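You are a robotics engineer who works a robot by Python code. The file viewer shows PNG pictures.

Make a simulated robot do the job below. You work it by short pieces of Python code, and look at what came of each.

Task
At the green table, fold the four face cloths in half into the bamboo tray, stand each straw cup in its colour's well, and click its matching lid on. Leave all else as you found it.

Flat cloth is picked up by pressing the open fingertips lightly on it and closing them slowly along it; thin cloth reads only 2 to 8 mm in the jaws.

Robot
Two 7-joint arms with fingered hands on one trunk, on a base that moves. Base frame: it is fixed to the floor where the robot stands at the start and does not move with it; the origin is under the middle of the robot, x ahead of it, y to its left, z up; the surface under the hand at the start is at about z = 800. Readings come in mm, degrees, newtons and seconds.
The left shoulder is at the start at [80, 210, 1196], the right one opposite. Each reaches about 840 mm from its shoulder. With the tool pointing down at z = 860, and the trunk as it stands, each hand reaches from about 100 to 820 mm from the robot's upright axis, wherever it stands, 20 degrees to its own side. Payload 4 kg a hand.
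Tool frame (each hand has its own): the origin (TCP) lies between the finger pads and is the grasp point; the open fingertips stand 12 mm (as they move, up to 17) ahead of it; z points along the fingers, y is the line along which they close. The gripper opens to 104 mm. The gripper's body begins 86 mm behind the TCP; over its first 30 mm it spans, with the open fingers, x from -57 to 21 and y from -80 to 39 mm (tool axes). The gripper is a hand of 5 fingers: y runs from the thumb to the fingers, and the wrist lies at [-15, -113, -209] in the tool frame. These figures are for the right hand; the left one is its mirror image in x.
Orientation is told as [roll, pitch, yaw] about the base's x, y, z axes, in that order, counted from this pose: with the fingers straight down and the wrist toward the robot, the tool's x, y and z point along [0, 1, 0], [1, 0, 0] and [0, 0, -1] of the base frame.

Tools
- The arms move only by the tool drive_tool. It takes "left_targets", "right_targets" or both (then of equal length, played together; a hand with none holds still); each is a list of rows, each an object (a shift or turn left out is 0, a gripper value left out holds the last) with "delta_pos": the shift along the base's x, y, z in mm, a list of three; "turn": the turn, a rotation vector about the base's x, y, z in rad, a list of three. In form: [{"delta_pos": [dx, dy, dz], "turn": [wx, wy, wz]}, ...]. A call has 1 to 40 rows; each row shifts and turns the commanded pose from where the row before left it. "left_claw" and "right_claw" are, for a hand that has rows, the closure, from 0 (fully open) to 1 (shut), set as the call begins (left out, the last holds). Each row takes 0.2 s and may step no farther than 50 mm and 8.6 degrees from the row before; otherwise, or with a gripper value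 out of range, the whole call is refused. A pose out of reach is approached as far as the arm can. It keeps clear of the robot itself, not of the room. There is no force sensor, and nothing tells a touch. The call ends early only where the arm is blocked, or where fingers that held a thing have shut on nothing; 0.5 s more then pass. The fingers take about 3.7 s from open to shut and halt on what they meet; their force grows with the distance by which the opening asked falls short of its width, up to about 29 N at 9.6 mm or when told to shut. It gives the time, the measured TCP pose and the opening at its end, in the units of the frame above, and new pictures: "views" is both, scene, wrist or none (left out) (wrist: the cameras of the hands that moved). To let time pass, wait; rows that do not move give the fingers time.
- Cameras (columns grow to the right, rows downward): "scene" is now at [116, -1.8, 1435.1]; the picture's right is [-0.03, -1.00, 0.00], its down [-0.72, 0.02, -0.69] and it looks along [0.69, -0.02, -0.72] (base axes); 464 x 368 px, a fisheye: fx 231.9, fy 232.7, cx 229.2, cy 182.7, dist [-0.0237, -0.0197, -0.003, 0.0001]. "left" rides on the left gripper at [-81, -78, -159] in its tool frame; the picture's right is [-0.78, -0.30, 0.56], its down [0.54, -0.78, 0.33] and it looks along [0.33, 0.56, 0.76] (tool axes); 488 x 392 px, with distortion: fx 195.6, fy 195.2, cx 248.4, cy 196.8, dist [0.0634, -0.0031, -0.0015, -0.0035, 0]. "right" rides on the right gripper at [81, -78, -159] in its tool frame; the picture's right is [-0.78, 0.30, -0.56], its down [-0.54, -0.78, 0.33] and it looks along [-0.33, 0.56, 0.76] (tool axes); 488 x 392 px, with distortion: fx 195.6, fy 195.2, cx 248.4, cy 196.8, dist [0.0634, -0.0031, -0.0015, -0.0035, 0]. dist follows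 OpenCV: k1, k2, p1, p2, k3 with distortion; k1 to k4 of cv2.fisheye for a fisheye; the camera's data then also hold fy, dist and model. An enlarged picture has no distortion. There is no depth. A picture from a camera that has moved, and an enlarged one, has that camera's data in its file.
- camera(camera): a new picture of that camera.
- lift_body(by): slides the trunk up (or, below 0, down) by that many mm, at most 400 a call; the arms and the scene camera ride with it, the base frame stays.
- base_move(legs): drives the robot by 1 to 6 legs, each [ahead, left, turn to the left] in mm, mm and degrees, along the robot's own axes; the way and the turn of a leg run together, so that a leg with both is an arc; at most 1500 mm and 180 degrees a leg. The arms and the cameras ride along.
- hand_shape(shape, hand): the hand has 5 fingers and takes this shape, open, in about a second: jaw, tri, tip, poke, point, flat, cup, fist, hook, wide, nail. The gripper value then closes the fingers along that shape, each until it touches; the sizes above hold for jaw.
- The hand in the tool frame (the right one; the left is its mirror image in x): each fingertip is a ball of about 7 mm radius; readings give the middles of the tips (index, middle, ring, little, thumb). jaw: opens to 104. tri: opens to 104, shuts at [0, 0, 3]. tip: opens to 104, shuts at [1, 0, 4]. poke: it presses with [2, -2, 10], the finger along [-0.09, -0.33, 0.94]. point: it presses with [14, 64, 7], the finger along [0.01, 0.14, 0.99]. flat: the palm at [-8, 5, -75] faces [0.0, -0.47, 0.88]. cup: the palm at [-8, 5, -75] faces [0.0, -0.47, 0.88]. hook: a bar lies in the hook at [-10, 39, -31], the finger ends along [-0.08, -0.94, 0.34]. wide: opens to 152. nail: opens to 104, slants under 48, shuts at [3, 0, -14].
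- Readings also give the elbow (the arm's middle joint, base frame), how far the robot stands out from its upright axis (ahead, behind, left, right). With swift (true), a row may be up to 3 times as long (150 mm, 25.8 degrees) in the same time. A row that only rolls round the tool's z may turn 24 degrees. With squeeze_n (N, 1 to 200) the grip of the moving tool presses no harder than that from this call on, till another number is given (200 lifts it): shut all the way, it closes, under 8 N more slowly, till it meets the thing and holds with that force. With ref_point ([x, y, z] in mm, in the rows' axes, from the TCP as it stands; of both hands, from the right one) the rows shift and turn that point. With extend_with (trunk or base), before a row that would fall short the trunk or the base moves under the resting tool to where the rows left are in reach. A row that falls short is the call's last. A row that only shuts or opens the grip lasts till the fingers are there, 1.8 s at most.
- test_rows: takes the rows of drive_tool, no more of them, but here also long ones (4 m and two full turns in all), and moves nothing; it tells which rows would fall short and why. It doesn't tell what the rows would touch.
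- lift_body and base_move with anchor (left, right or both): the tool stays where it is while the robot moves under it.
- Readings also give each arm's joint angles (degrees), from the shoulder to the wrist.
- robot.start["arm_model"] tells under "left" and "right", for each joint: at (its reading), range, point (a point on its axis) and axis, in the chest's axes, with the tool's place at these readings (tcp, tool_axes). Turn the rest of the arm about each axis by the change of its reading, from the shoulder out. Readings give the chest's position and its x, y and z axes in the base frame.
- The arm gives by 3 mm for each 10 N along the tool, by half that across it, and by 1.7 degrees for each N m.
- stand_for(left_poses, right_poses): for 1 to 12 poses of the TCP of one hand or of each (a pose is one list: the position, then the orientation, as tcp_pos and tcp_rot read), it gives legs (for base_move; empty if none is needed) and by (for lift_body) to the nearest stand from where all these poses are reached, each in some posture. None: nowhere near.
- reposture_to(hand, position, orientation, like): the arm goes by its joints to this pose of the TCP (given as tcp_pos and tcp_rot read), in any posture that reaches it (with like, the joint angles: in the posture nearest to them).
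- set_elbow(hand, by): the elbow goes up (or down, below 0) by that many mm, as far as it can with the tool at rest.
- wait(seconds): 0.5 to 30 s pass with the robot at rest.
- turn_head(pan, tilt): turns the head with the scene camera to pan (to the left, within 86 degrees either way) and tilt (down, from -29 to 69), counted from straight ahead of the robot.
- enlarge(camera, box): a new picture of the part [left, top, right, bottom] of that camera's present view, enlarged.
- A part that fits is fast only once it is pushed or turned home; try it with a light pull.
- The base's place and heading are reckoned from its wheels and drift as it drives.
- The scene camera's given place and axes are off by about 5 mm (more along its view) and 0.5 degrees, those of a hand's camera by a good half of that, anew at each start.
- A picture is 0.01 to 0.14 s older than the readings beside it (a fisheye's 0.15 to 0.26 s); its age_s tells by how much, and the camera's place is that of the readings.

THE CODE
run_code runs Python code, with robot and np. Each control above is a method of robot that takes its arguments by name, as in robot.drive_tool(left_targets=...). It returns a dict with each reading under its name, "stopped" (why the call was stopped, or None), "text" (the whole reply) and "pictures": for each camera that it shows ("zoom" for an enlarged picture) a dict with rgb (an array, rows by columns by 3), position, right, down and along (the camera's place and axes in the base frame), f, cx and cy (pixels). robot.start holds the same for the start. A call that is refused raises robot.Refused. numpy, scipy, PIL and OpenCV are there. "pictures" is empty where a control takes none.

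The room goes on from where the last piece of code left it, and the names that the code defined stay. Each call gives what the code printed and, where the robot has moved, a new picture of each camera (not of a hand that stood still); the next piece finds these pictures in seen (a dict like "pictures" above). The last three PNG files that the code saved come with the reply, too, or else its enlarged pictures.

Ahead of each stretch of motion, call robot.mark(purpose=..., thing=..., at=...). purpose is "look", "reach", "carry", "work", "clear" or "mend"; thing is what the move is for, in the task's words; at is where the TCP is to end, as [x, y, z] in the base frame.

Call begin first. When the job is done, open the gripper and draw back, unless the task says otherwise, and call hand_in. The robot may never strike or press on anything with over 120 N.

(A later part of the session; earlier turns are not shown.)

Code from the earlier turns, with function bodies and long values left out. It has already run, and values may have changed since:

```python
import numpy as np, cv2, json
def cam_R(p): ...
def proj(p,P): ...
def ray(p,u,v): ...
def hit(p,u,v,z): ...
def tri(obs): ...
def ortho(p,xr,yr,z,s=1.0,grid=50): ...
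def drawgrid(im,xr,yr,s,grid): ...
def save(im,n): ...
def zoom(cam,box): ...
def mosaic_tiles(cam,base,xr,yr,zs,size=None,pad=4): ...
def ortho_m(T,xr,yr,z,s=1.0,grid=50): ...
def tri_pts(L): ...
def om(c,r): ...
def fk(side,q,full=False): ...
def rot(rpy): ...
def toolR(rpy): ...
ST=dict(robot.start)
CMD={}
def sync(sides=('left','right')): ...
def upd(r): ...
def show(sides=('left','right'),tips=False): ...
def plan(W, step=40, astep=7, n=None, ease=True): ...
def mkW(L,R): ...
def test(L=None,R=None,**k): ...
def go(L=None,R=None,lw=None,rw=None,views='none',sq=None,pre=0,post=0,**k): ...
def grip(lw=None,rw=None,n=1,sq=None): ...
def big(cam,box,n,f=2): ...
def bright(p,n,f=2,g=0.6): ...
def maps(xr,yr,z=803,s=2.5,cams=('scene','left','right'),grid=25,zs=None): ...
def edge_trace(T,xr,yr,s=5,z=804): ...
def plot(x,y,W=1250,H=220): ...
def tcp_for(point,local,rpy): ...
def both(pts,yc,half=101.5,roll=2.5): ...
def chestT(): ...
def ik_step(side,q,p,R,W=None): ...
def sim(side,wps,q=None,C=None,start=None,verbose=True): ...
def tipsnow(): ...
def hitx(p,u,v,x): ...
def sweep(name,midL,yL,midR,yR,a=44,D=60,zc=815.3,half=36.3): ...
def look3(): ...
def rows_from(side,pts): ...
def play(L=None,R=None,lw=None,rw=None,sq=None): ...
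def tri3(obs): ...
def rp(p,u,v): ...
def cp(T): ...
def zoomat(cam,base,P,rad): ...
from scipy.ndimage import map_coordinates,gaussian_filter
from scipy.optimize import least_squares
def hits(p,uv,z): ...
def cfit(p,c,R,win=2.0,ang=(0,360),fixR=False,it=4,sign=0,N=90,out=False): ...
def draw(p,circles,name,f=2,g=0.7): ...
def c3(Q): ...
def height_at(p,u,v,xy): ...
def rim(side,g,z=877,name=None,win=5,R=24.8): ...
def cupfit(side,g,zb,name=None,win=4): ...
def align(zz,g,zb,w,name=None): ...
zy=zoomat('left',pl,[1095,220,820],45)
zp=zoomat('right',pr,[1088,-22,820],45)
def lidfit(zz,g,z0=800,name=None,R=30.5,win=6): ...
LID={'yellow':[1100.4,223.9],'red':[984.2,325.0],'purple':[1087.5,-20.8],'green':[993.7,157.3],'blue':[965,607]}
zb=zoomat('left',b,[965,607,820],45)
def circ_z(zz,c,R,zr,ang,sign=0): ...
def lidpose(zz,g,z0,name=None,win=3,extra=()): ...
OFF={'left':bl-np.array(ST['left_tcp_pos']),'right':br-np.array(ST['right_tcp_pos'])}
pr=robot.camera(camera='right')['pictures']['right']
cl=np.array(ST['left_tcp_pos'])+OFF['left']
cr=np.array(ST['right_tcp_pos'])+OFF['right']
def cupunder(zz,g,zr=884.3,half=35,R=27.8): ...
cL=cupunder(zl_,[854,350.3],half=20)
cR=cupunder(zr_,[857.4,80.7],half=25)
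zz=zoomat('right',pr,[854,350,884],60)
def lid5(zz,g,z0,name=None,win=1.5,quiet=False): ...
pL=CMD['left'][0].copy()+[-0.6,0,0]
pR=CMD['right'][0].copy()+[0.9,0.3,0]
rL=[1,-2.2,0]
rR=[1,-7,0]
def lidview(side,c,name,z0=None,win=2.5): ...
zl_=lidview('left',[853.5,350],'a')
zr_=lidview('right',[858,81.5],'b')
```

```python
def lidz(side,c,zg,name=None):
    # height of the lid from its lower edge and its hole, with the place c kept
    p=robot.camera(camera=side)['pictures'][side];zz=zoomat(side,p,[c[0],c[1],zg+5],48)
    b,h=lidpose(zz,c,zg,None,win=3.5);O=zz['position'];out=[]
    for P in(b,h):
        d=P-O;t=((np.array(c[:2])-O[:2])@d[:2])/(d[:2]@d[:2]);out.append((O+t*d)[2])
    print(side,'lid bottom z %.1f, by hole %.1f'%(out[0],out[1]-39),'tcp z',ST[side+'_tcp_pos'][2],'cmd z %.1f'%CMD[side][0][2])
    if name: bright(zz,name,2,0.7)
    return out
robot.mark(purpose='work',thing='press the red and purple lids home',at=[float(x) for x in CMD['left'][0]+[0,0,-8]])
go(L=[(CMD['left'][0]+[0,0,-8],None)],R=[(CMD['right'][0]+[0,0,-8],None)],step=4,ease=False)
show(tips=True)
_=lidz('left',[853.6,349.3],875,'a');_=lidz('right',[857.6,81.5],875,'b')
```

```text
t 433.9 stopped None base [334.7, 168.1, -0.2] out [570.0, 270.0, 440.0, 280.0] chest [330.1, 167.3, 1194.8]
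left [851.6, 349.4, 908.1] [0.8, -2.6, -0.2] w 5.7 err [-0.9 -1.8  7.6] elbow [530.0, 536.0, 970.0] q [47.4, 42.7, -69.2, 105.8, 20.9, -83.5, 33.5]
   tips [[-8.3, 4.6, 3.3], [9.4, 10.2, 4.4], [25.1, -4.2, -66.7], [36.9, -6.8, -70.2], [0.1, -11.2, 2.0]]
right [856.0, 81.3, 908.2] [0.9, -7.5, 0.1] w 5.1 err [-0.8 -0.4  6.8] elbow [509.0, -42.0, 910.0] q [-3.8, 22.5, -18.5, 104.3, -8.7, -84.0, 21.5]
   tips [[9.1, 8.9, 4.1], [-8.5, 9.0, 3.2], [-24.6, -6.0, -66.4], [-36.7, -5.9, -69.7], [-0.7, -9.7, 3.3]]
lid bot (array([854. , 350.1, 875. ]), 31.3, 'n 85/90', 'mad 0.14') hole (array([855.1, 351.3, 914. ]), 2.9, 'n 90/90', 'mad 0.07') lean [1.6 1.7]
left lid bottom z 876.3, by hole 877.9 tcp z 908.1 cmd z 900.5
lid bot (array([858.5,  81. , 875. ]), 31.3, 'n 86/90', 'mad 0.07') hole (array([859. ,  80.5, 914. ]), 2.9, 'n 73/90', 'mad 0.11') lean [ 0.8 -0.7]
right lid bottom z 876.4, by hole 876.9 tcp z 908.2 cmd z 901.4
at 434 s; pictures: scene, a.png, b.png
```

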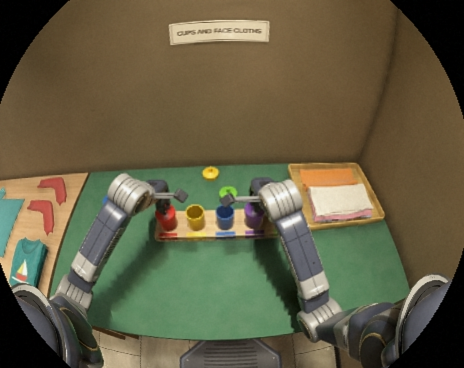

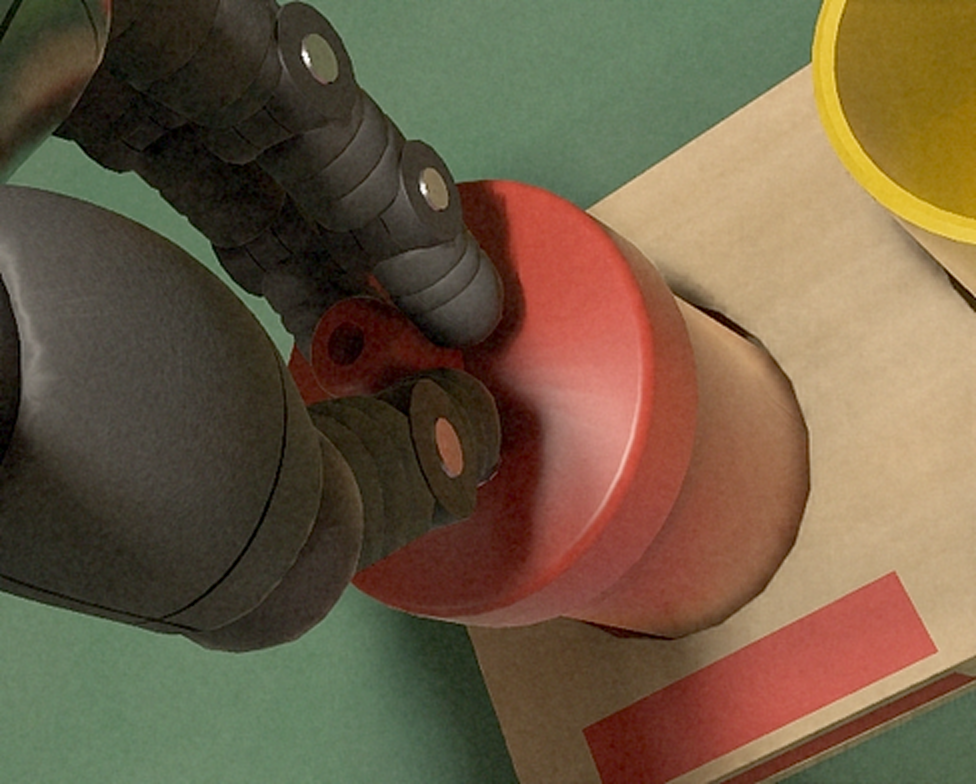

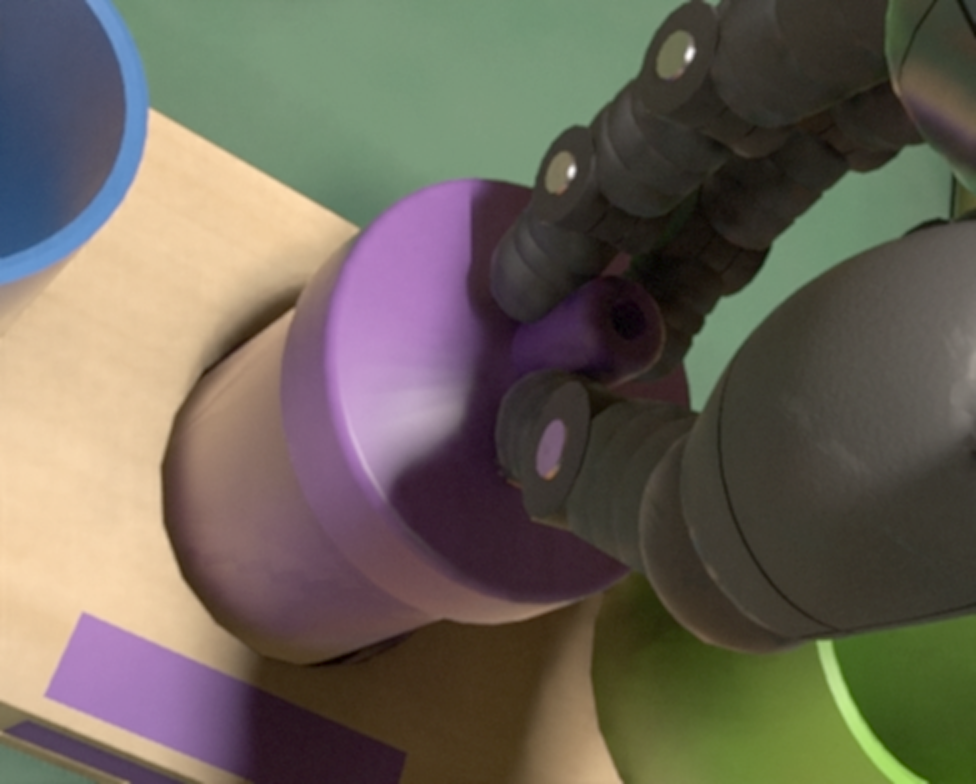

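```python
go(L=[(CMD['left'][0]+[0,0,-7],None)],R=[(CMD['right'][0]+[0,0,-7],None)],step=4,ease=False)
show(tips=True)
_=lidz('left',[853.6,349.3],875,'a');_=lidz('right',[857.6,81.5],875,'b')
```

```text
t 434.8 stopped None base [334.7, 168.1, -0.2] out [570.0, 270.0, 440.0, 280.0] chest [328.6, 167.3, 1194.6]
left [851.2, 349.6, 905.6] [0.9, -3.0, -0.2] w 4.8 err [-1.3 -1.6 12.1] elbow [528.0, 535.0, 967.0] q [47.7, 42.1, -69.5, 105.7, 20.1, -82.8, 33.4]
   tips [[-8.3, 4.6, 3.3], [9.1, 10.3, 3.4], [25.1, -4.2, -66.7], [36.9, -6.8, -70.2], [-1.2, -9.8, 2.0]]
right [855.8, 81.5, 905.8] [1.2, -8.1, 0.1] w 6.9 err [-1.  -0.2 11.4] elbow [505.0, -43.0, 909.0] q [-3.7, 21.8, -18.4, 104.2, -8.8, -82.7, 21.5]
   tips [[9.1, 8.9, 4.1], [-8.5, 9.9, 2.7], [-24.6, -6.0, -66.4], [-36.7, -5.9, -69.7], [-0.4, -9.6, 2.4]]
lid bot (array([853.7, 349.7, 875. ]), 31.3, 'n 84/90', 'mad 0.10') hole (array([854.5, 350.7, 914. ]), 2.9, 'n 90/90', 'mad 0.07') lean [1.3 1.4]
left lid bottom z 875.5, by hole 876.9 tcp z 905.6 cmd z 893.5
lid bot (array([858.1,  81.4, 875. ]), 31.3, 'n 85/90', 'mad 0.07') hole (array([858.2,  81.2, 914. ]), 2.9, 'n 69/90', 'mad 0.18') lean [ 0.2 -0.2]
right lid bottom z 875.6, by hole 875.7 tcp z 905.8 cmd z 894.4
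at 435 s; pictures: scene, a.png, b.png
```

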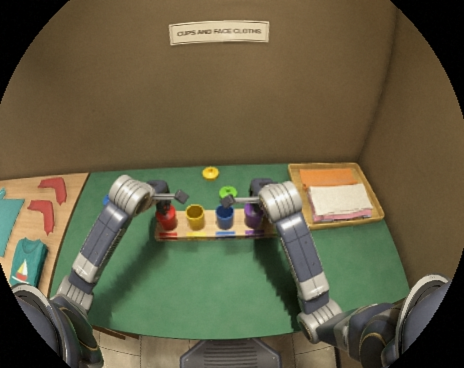

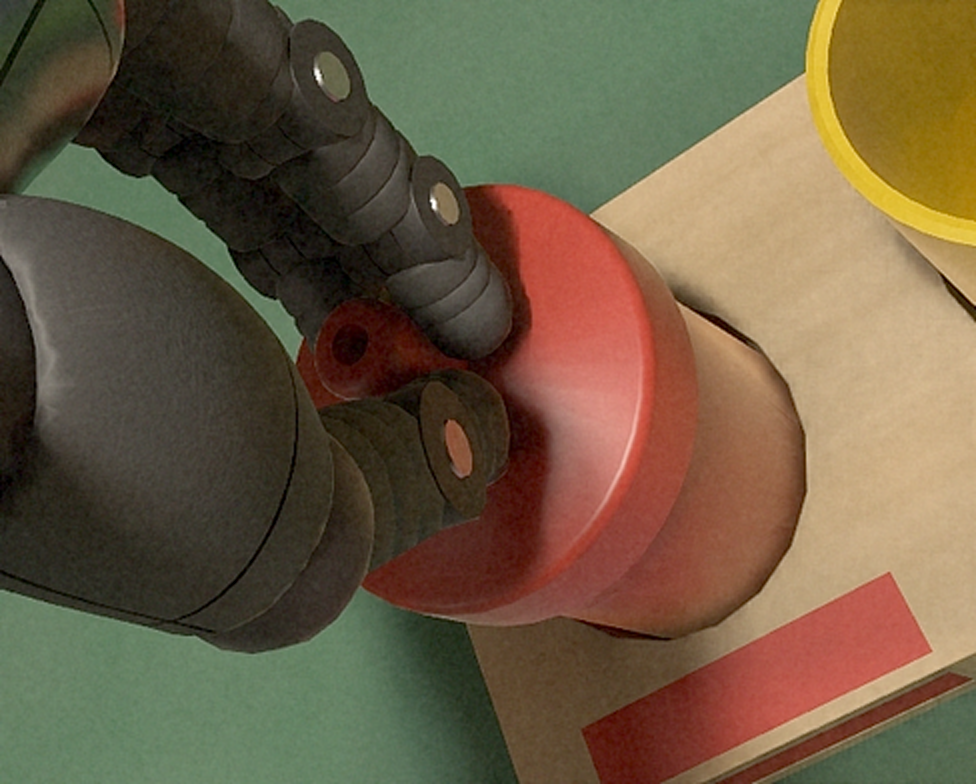

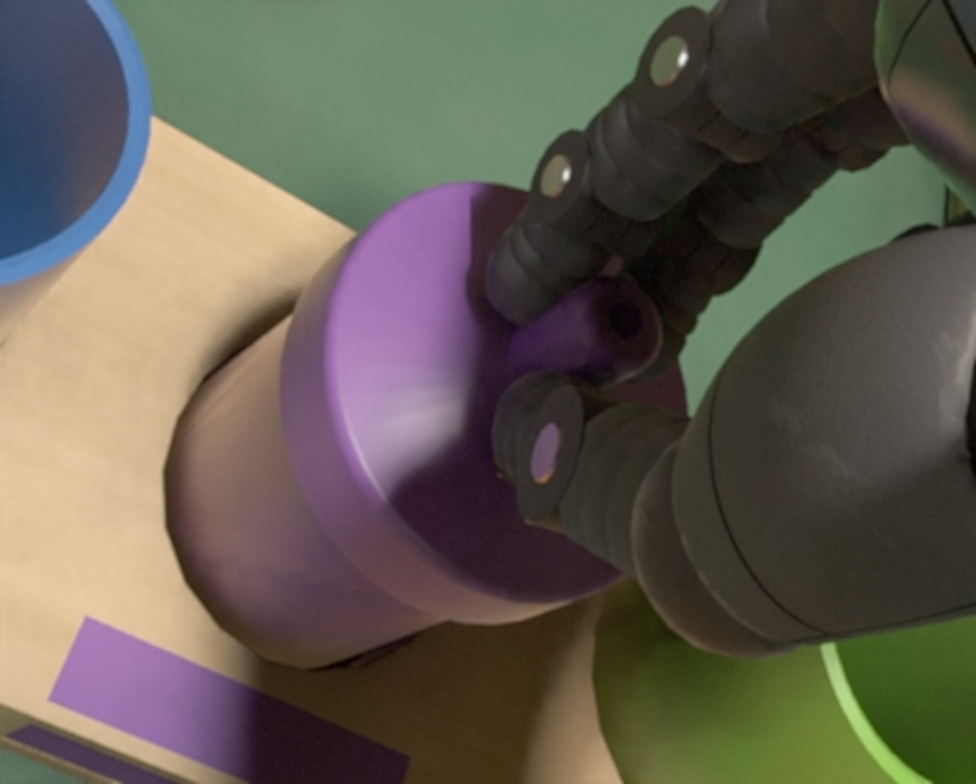

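```python
go(L=[(CMD['left'][0]+[0,0,-6],None)],R=[(CMD['right'][0]+[0,0,-6],None)],step=4,ease=False)
show(tips=True)
_=lidz('left',[853.6,349.3],875,'a');_=lidz('right',[857.6,81.5],875,'b')
```

```text
t 435.4 stopped None base [334.7, 168.1, -0.2] out [570.0, 270.0, 440.0, 280.0] chest [326.7, 167.3, 1194.8]
left [851.2, 349.9, 904.5] [0.9, -3.5, -0.1] w 3.9 err [-1.3 -1.3 17. ] elbow [526.0, 534.0, 966.0] q [48.0, 41.6, -69.8, 105.5, 19.5, -82.0, 33.3]
   tips [[-8.8, 3.1, 2.8], [7.4, 10.9, 3.5], [25.1, -4.2, -66.7], [36.9, -6.8, -70.2], [-0.8, -9.5, 3.3]]
right [855.1, 81.5, 905.0] [1.3, -8.5, 0.1] w 7.5 err [-1.7 -0.2 16.6] elbow [503.0, -43.0, 908.0] q [-3.6, 21.3, -18.4, 104.1, -9.0, -81.8, 21.6]
   tips [[8.5, 10.1, 3.9], [-8.5, 9.9, 2.7], [-24.6, -6.0, -66.4], [-36.7, -5.9, -69.7], [-0.4, -8.7, 2.3]]
lid bot (array([853.8, 349.5, 875. ]), 31.3, 'n 84/90', 'mad 0.10') hole (array([854.7, 350.3, 914. ]), 2.9, 'n 90/90', 'mad 0.07') lean [1.4 1.3]
left lid bottom z 875.4, by hole 876.7 tcp z 904.5 cmd z 887.5
lid bot (array([858.2,  81.5, 875. ]), 31.3, 'n 84/90', 'mad 0.07') hole (array([858.3,  81.4, 914. ]), 2.9, 'n 80/90', 'mad 0.17') lean [ 0.1 -0.2]
right lid bottom z 875.7, by hole 875.6 tcp z 905.0 cmd z 888.4
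at 435 s; pictures: scene, a.png, b.png
```

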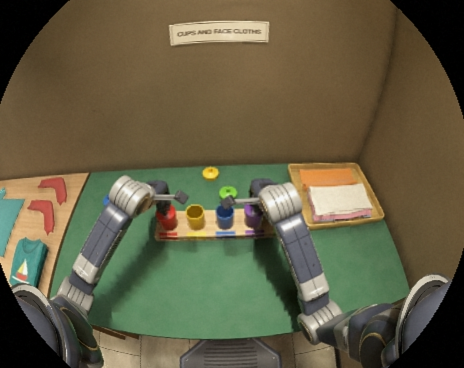

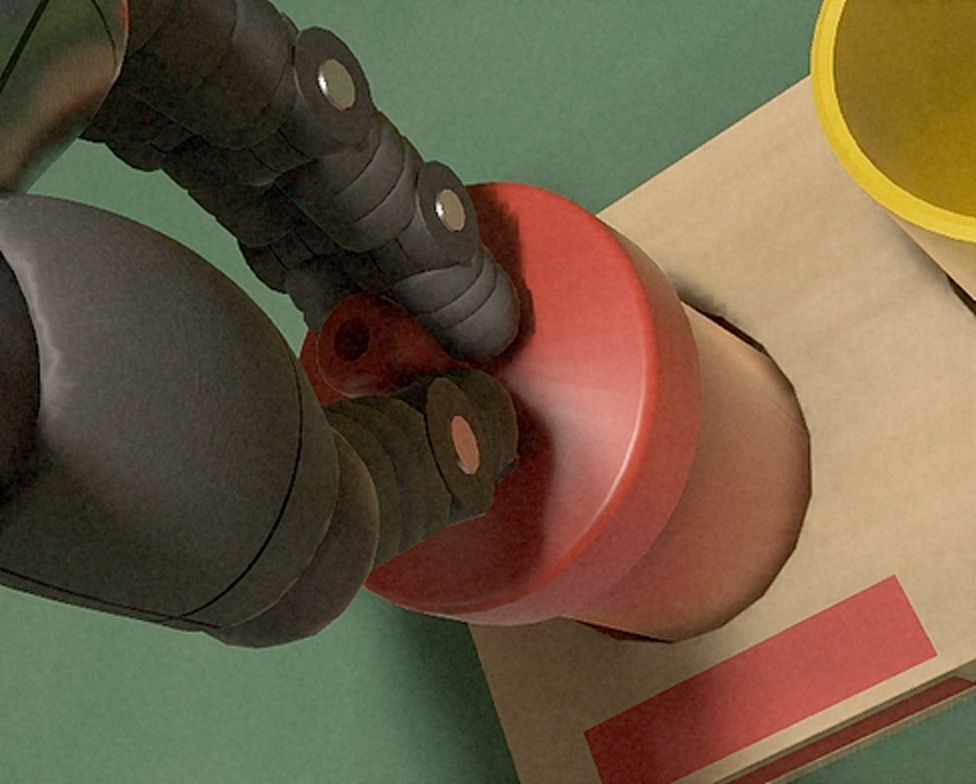

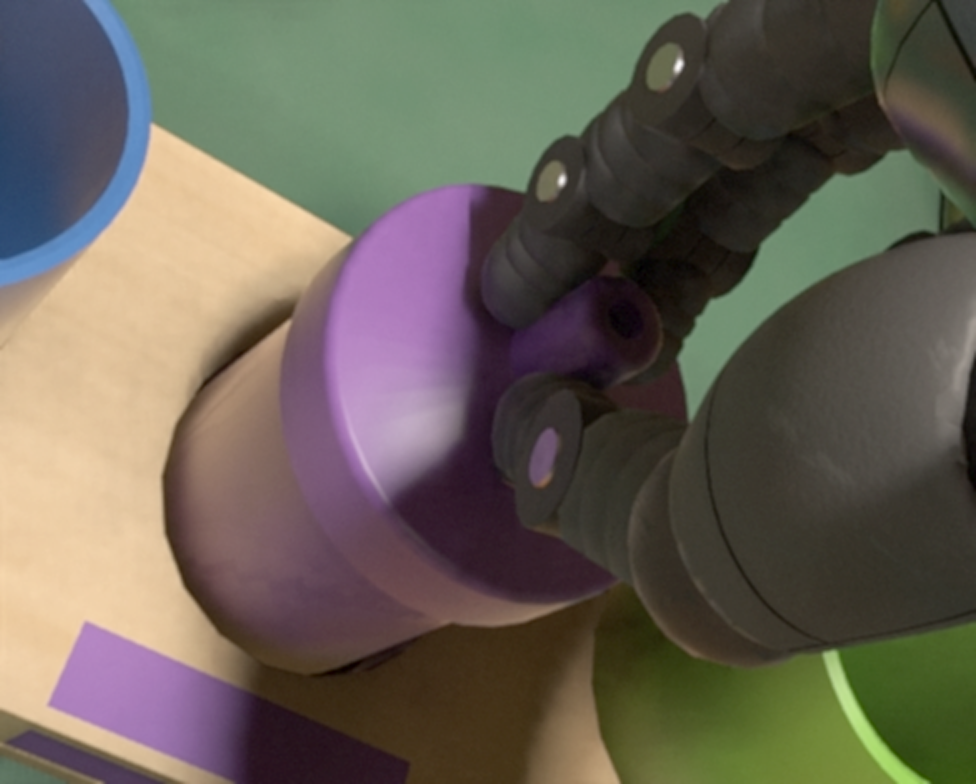

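```python
ps=robot.camera(camera='scene')['pictures']['scene']
s1=zoomat('scene',ps,[851,344,860],60);s2=zoomat('scene',ps,[855,75,860],60)
bright(s1,'a',2,0.7);bright(s2,'b',2,0.7)
```

```text
at 435 s; pictures: a.png, b.png
```

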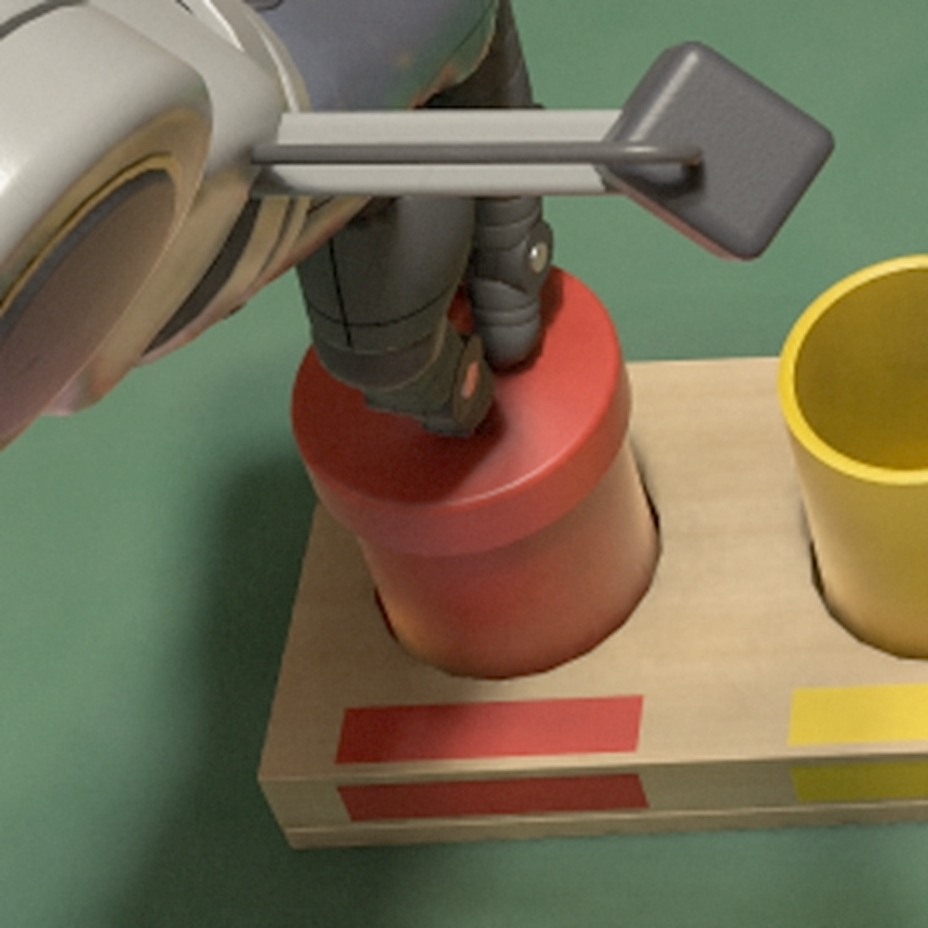

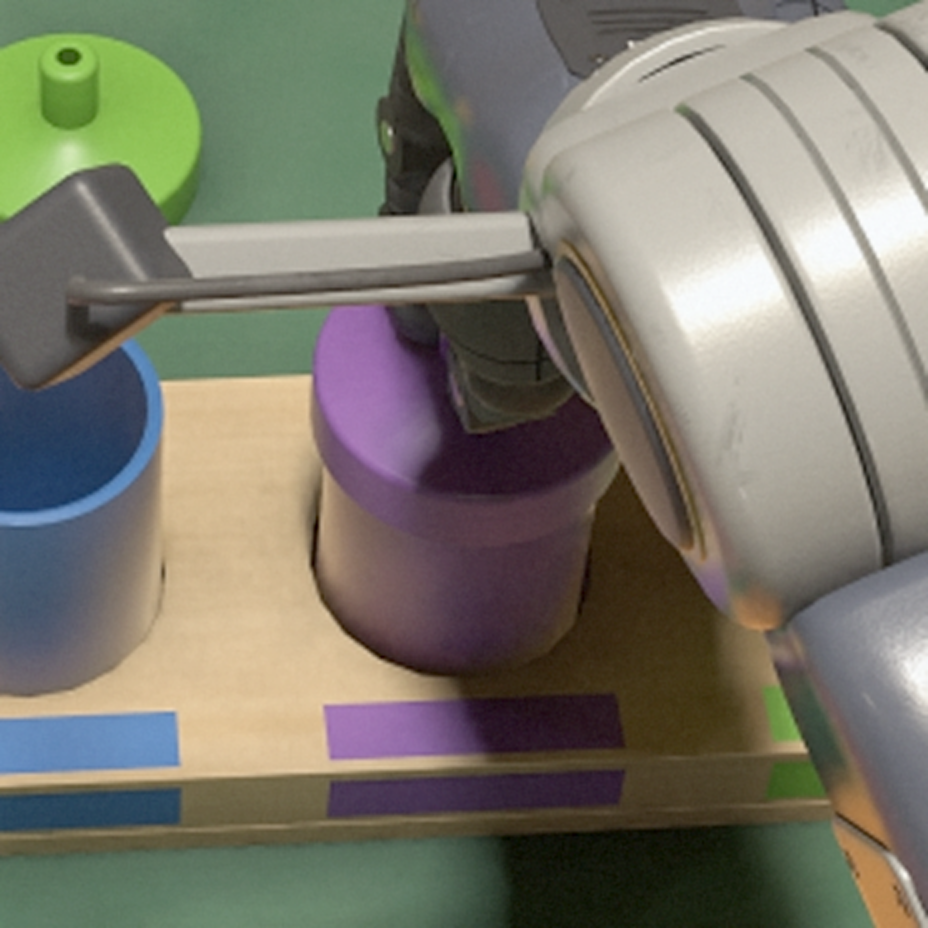

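```python
robot.mark(purpose='work',thing='light pull on the red and purple lids',at=[852.5,351.2,921])
go(L=[([*CMD['left'][0][:2],921.3],None)],R=[([*CMD['right'][0][:2],922.5],None)],step=9)
show(tips=True)
_=lidz('left',[853.6,349.3],892,'c');_=lidz('right',[857.6,81.5],892)
ps=robot.camera(camera='scene')['pictures']['scene']
s1=zoomat('scene',ps,[851,344,860],60);s2=zoomat('scene',ps,[855,75,860],60)
bright(s1,'a',2,0.7);bright(s2,'b',2,0.7)
```

```text
t 437.6 stopped None base [334.7, 168.1, -0.2] out [570.0, 270.0, 450.0, 280.0] chest [333.6, 168.1, 1194.8]
left [852.6, 350.2, 922.0] [0.9, -2.1, -0.1] w 4.8 err [ 0.1 -1.   0.7] elbow [540.0, 540.0, 978.0] q [46.2, 45.1, -67.5, 106.7, 22.9, -86.4, 34.4]
   tips [[-9.1, 4.8, 3.0], [8.6, 11.1, 5.0], [25.1, -4.2, -66.7], [36.9, -6.8, -70.2], [-2.5, -10.0, 3.0]]
right [856.5, 81.6, 923.0] [0.9, -7.1, 0.1] w 6.6 err [-0.3 -0.1  0.5] elbow [519.0, -41.0, 914.0] q [-4.2, 24.6, -18.0, 105.6, -8.0, -87.6, 21.0]
   tips [[8.5, 10.1, 3.9], [-8.5, 9.9, 2.7], [-24.6, -6.0, -66.4], [-36.7, -5.9, -69.7], [-0.4, -8.7, 2.3]]
lid bot (array([854.1, 348.9, 892. ]), 31.3, 'n 82/90', 'mad 0.14') hole (array([855.8, 350.2, 931. ]), 2.9, 'n 90/90', 'mad 0.10') lean [2.5 1.9]
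left lid bottom z 892.1, by hole 894.6 tcp z 922.0 cmd z 921.3
lid bot (array([858.8,  81.8, 892. ]), 31.3, 'n 82/90', 'mad 0.07') hole (array([858.7,  81.7, 931. ]), 2.9, 'n 79/90', 'mad 0.14') lean [-0.2 -0.2]
right lid bottom z 893.1, by hole 892.8 tcp z 923.0 cmd z 922.5
at 438 s; pictures: scene, right, left, c.png, a.png, b.png
```

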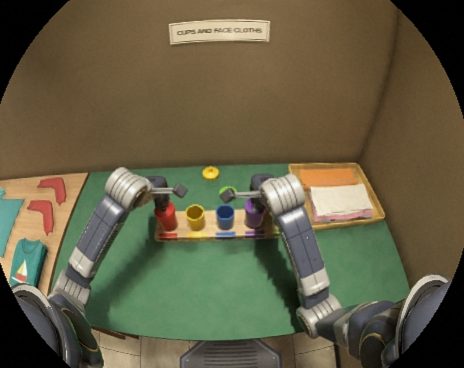

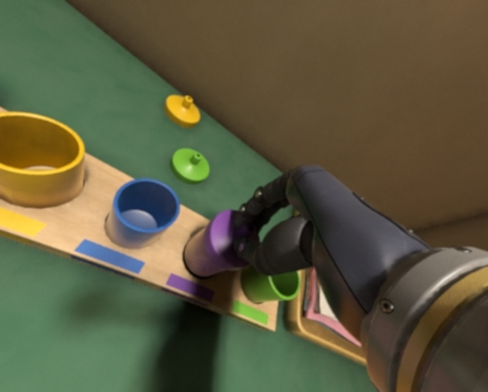

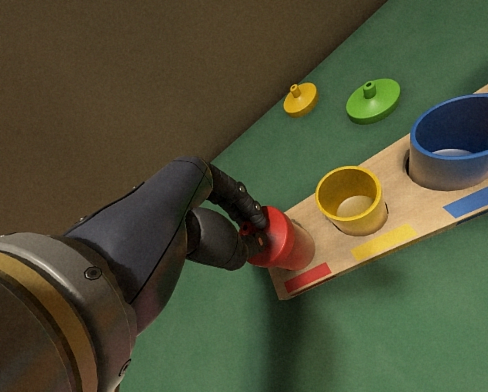

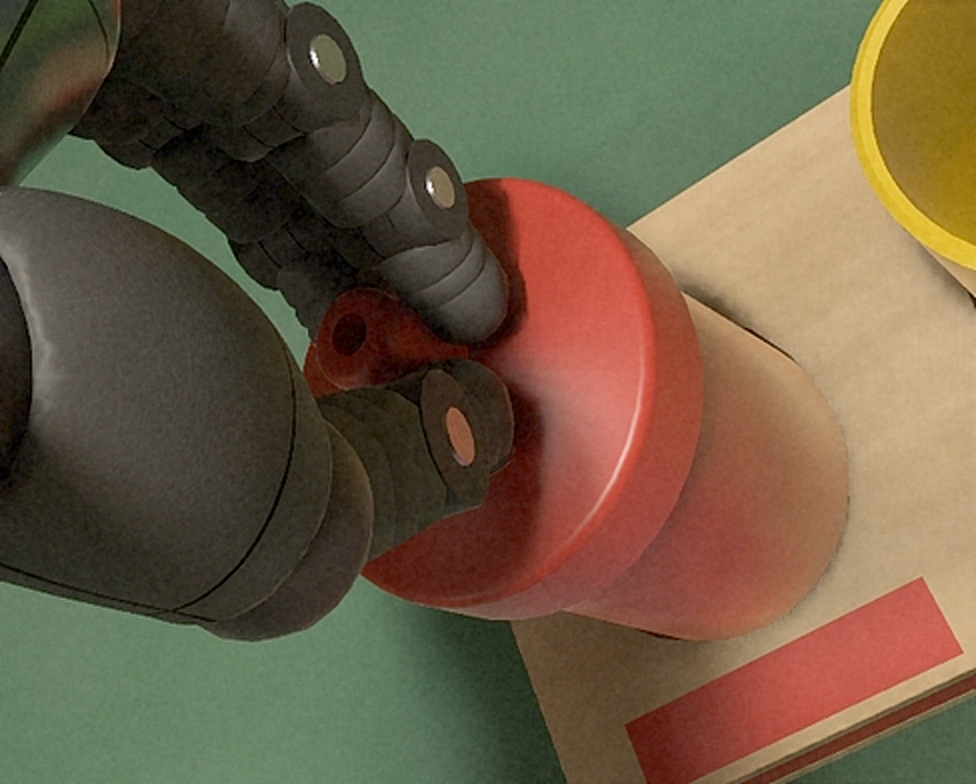

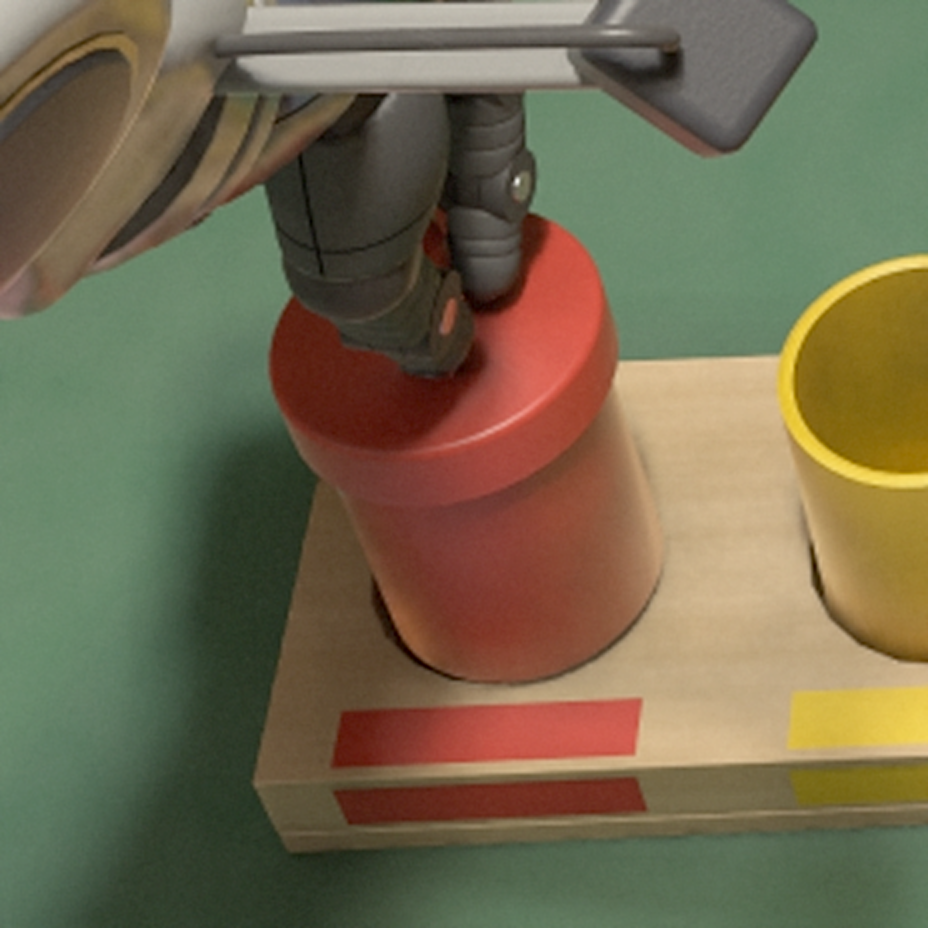

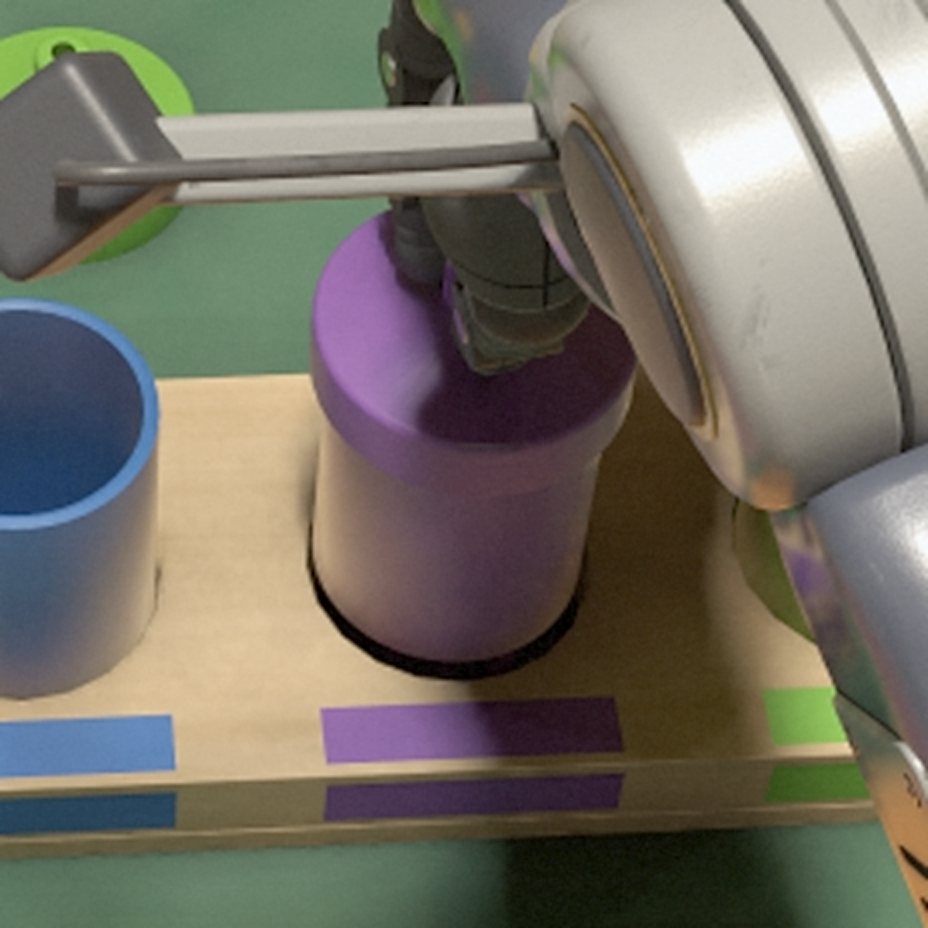

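```python
p=robot.camera(camera='left')['pictures']['left'];zz=zoomat('left',p,[846,342,826],34)
for z in(824,827):print(z,cfit(zz,[852.5,348.5,z],27.8,win=2.5,sign=0,it=6,fixR=True,ang=(165,290)))
draw(zz,[([853.9,350,826.5],29.3)],'a')
s1=zoomat('scene',ps,[851,344,826],40);bright(s1,'b',2,0.7)
```

```text
824 (array([852.3, 348.2, 824. ]), 27.8, 'n 86/90', 'mad 0.18')
827 (array([851.6, 347.6, 827. ]), 27.8, 'n 82/90', 'mad 0.11')
at 438 s; pictures: a.png, b.png
```

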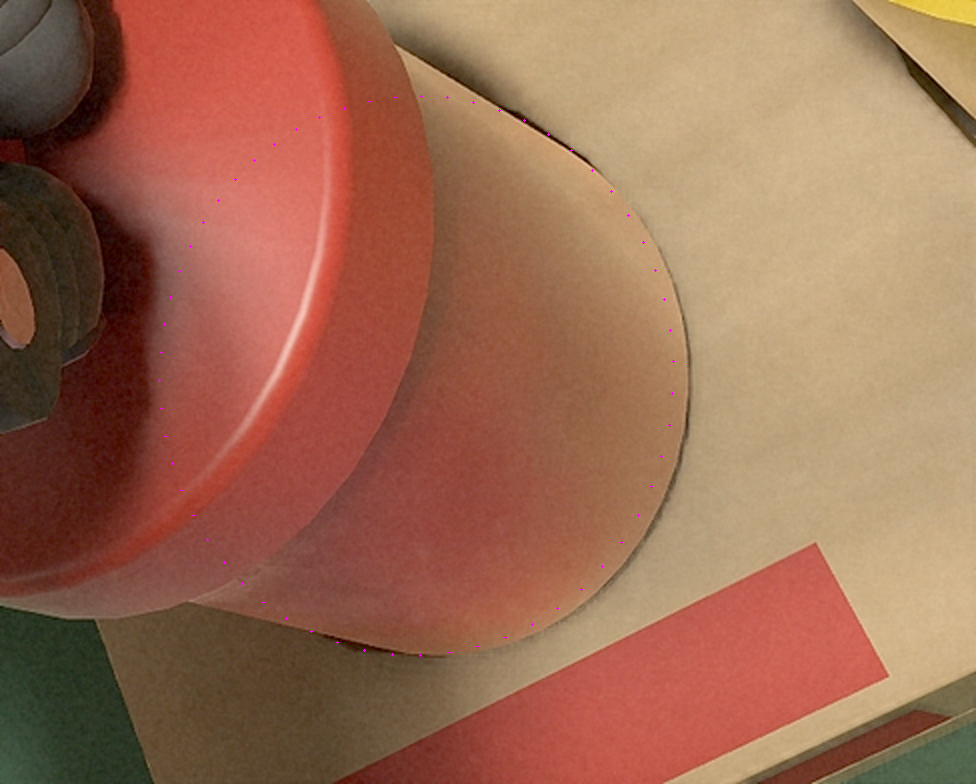

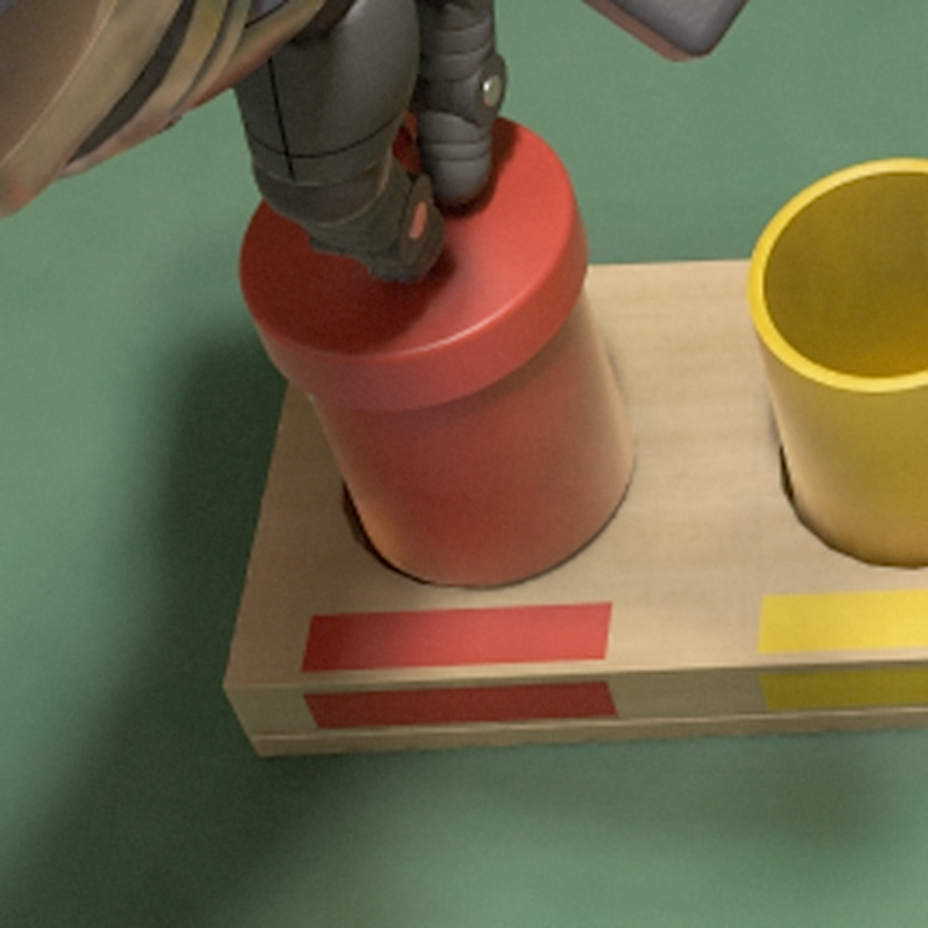

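```python
p=robot.camera(camera='right')['pictures']['right'];zz=zoomat('right',p,[852,86,826],36)
d=zz['position'][:2]-np.array([858,81]);a0=np.degrees(np.arctan2(d[1],d[0]))
for z in(824.5,826.5):
    bo=cfit(zz,[858.5,81.5,z],27.8,win=2.5,sign=-1,it=6,fixR=True,ang=(a0-60,a0+60));we=cfit(zz,[857.3,80.6,z],29.3,win=2.5,sign=1,it=6,fixR=True,ang=(a0-60,a0+60));print(z,bo,we)
draw(zz,[(bo[0],27.8),(we[0],29.3)],'a')
```

```text
824.5 (array([860.8,  81.1, 824.5]), 27.8, 'n 90/90', 'mad 0.07') (array([858. ,  81. , 824.5]), 29.3, 'n 76/90', 'mad 0.10')
826.5 (array([860.2,  81.6, 826.5]), 27.8, 'n 90/90', 'mad 0.04') (array([857.4,  81.4, 826.5]), 29.3, 'n 76/90', 'mad 0.09')
at 438 s; pictures: a.png
```

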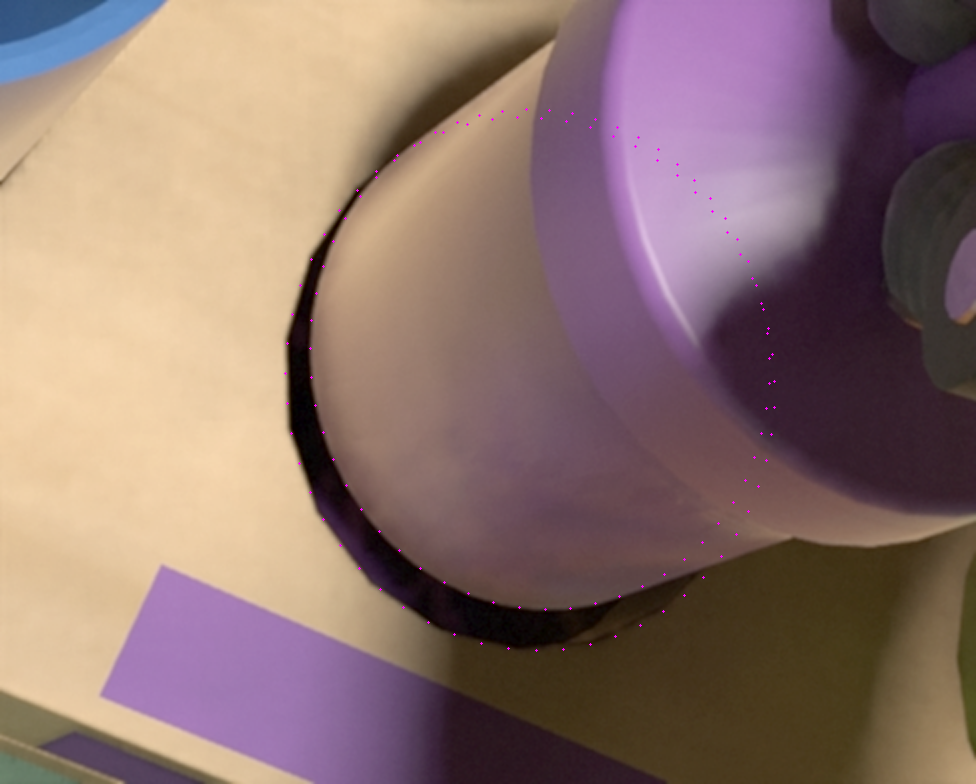

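```python
robot.mark(purpose='work',thing='set the red and purple cups back after the pull',at=[852,351.5,904])
go(L=[(CMD['left'][0]+[-0.6,0.3,1],[2.2,-3.9,0])],R=[(CMD['right'][0]+[-1.1,-0.5,0.5],[1,-6.25,0])],n=1)
show()
def foot(side,w,zf,name=None):
    p=robot.camera(camera=side)['pictures'][side];zz=zoomat(side,p,[w[0]-5,w[1]+(-5 if side=='left' else 5),826],36)
    d=zz['position'][:2]-np.array(w);a0=np.degrees(np.arctan2(d[1],d[0]))
    bo=cfit(zz,[*w,zf],27.8,win=2.2,sign=-1,it=6,fixR=True,ang=(a0-60,a0+60));we=cfit(zz,[*w,826.5],29.3,win=2.2,sign=1,it=6,fixR=True,ang=(a0-60,a0+60))
    print(side,bo,we,'move',(we[0]-bo[0])[:2])
    if name: draw(zz,[(bo[0],27.8),(we[0],29.3)],name)
    return (we[0]-bo[0])[:2]
dl=foot('left',[853.9,350],828,'a');dr=foot('right',[857.4,81.4],828,'b')
```

```text
t 438.3 stopped None base [334.7, 168.1, -0.2] out [570.0, 270.0, 450.0, 280.0] chest [333.6, 168.0, 1194.8]
left [851.7, 350.1, 923.3] [2.2, -3.8, -0.1] w 6.0 err [-0.2 -1.4  1. ] elbow [537.0, 540.0, 976.0] q [46.7, 44.4, -68.8, 108.1, 20.2, -86.1, 34.8]
right [855.2, 81.0, 923.5] [0.9, -6.5, 0.1] w 6.6 err [-0.5 -0.2  0.5] elbow [521.0, -40.0, 915.0] q [-4.2, 25.0, -17.9, 105.6, -7.7, -88.4, 20.9]
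left (array([852.6, 350.4, 828. ]), 27.8, 'n 28/90', 'mad 0.33') (array([853.5, 347.6, 826.5]), 29.3, 'n 89/90', 'mad 0.11') move [ 0.9 -2.8]
right (array([858. ,  81.2, 828. ]), 27.8, 'n 90/90', 'mad 0.03') (array([857.4,  81.5, 826.5]), 29.3, 'n 76/90', 'mad 0.07') move [-0.6  0.3]
at 438 s; pictures: scene, a.png, b.png
```

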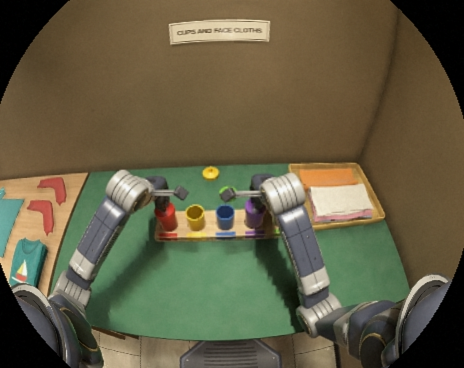

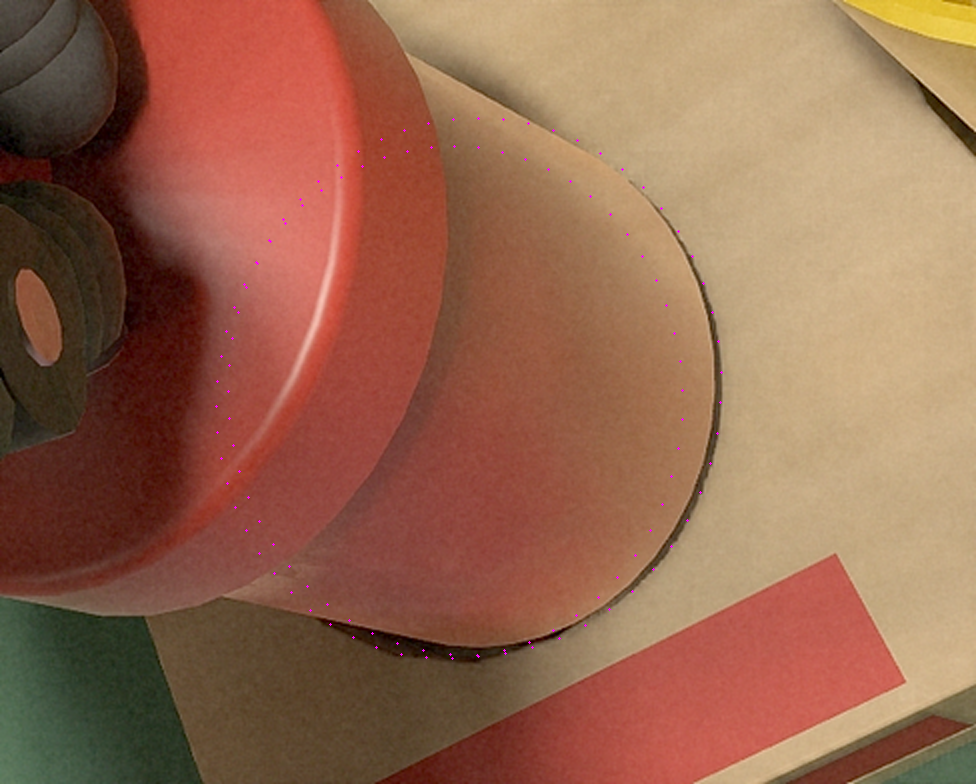

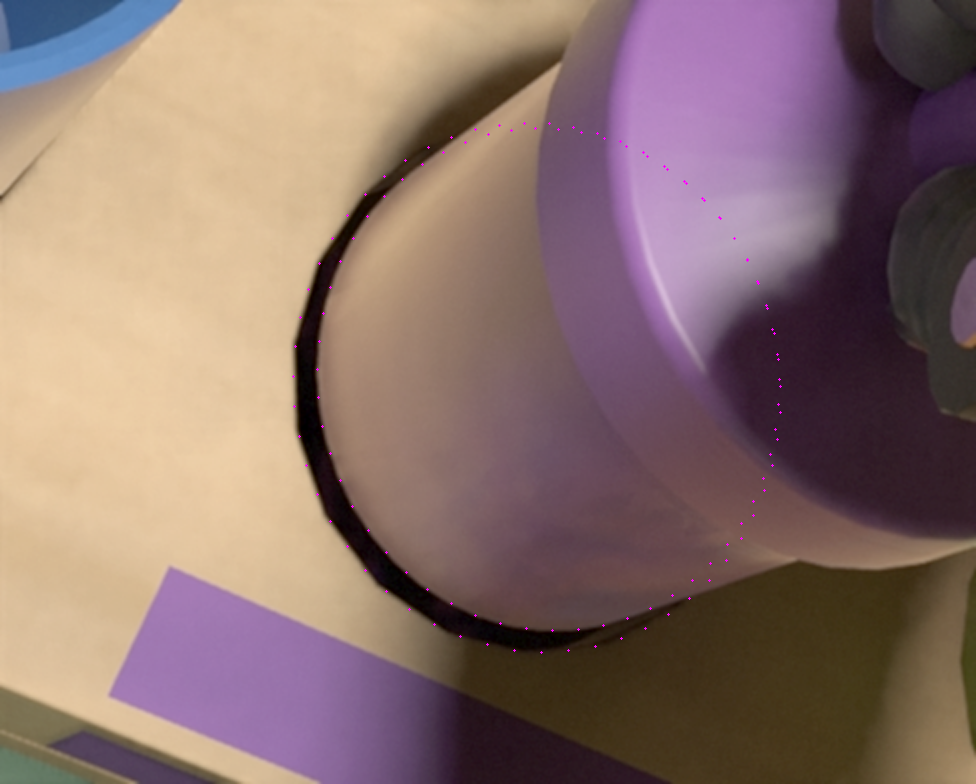

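```python
p=robot.camera(camera='left')['pictures']['left'];zz=zoomat('left',p,[850,345,870],60)
fo=cfit(zz,[852.5,346.5,828],27.8,win=2.5,sign=-1,it=6,fixR=True,ang=(165,290));print(fo)
b,h=lidpose(zz,[854,349],893.3,'a',extra=[(fo[0],27.8)])
print('cup lean',np.degrees((b-fo[0])[:2]/68));lid5(zz,b,893.3)
show(('left',),tips=True)
ps=robot.camera(camera='scene')['pictures']['scene'];s1=zoomat('scene',ps,[851,344,860],50);bright(s1,'b',2,0.7)
```

```text
(array([852.7, 346.7, 828. ]), 27.8, 'n 77/90', 'mad 0.07')
lid bot (array([853.6, 348.7, 893.3]), 31.3, 'n 85/90', 'mad 0.21') hole (array([854.8, 350.5, 932.3]), 2.9, 'n 89/90', 'mad 0.10') lean [1.8 2.6]
cup lean [0.8 1.7]
lid centre [852.5 347.7 893.5] hole [854.8 350.5 932.3] lean deg [3.4 4.1] mad 0.09
t 438.3 stopped None base [334.7, 168.1, -0.2] out [570.0, 270.0, 450.0, 280.0] chest [333.6, 168.0, 1194.8]
left [851.7, 350.1, 923.3] [2.2, -3.8, -0.1] w 6.0 err [-0.2 -1.4  1. ] elbow [537.0, 540.0, 976.0] q [46.7, 44.4, -68.8, 108.1, 20.2, -86.1, 34.8]
   tips [[-9.1, 4.8, 3.0], [8.6, 9.7, 5.0], [25.1, -4.2, -66.7], [36.9, -6.8, -70.2], [-1.6, -11.2, 2.3]]
at 438 s; pictures: a.png, b.png
```

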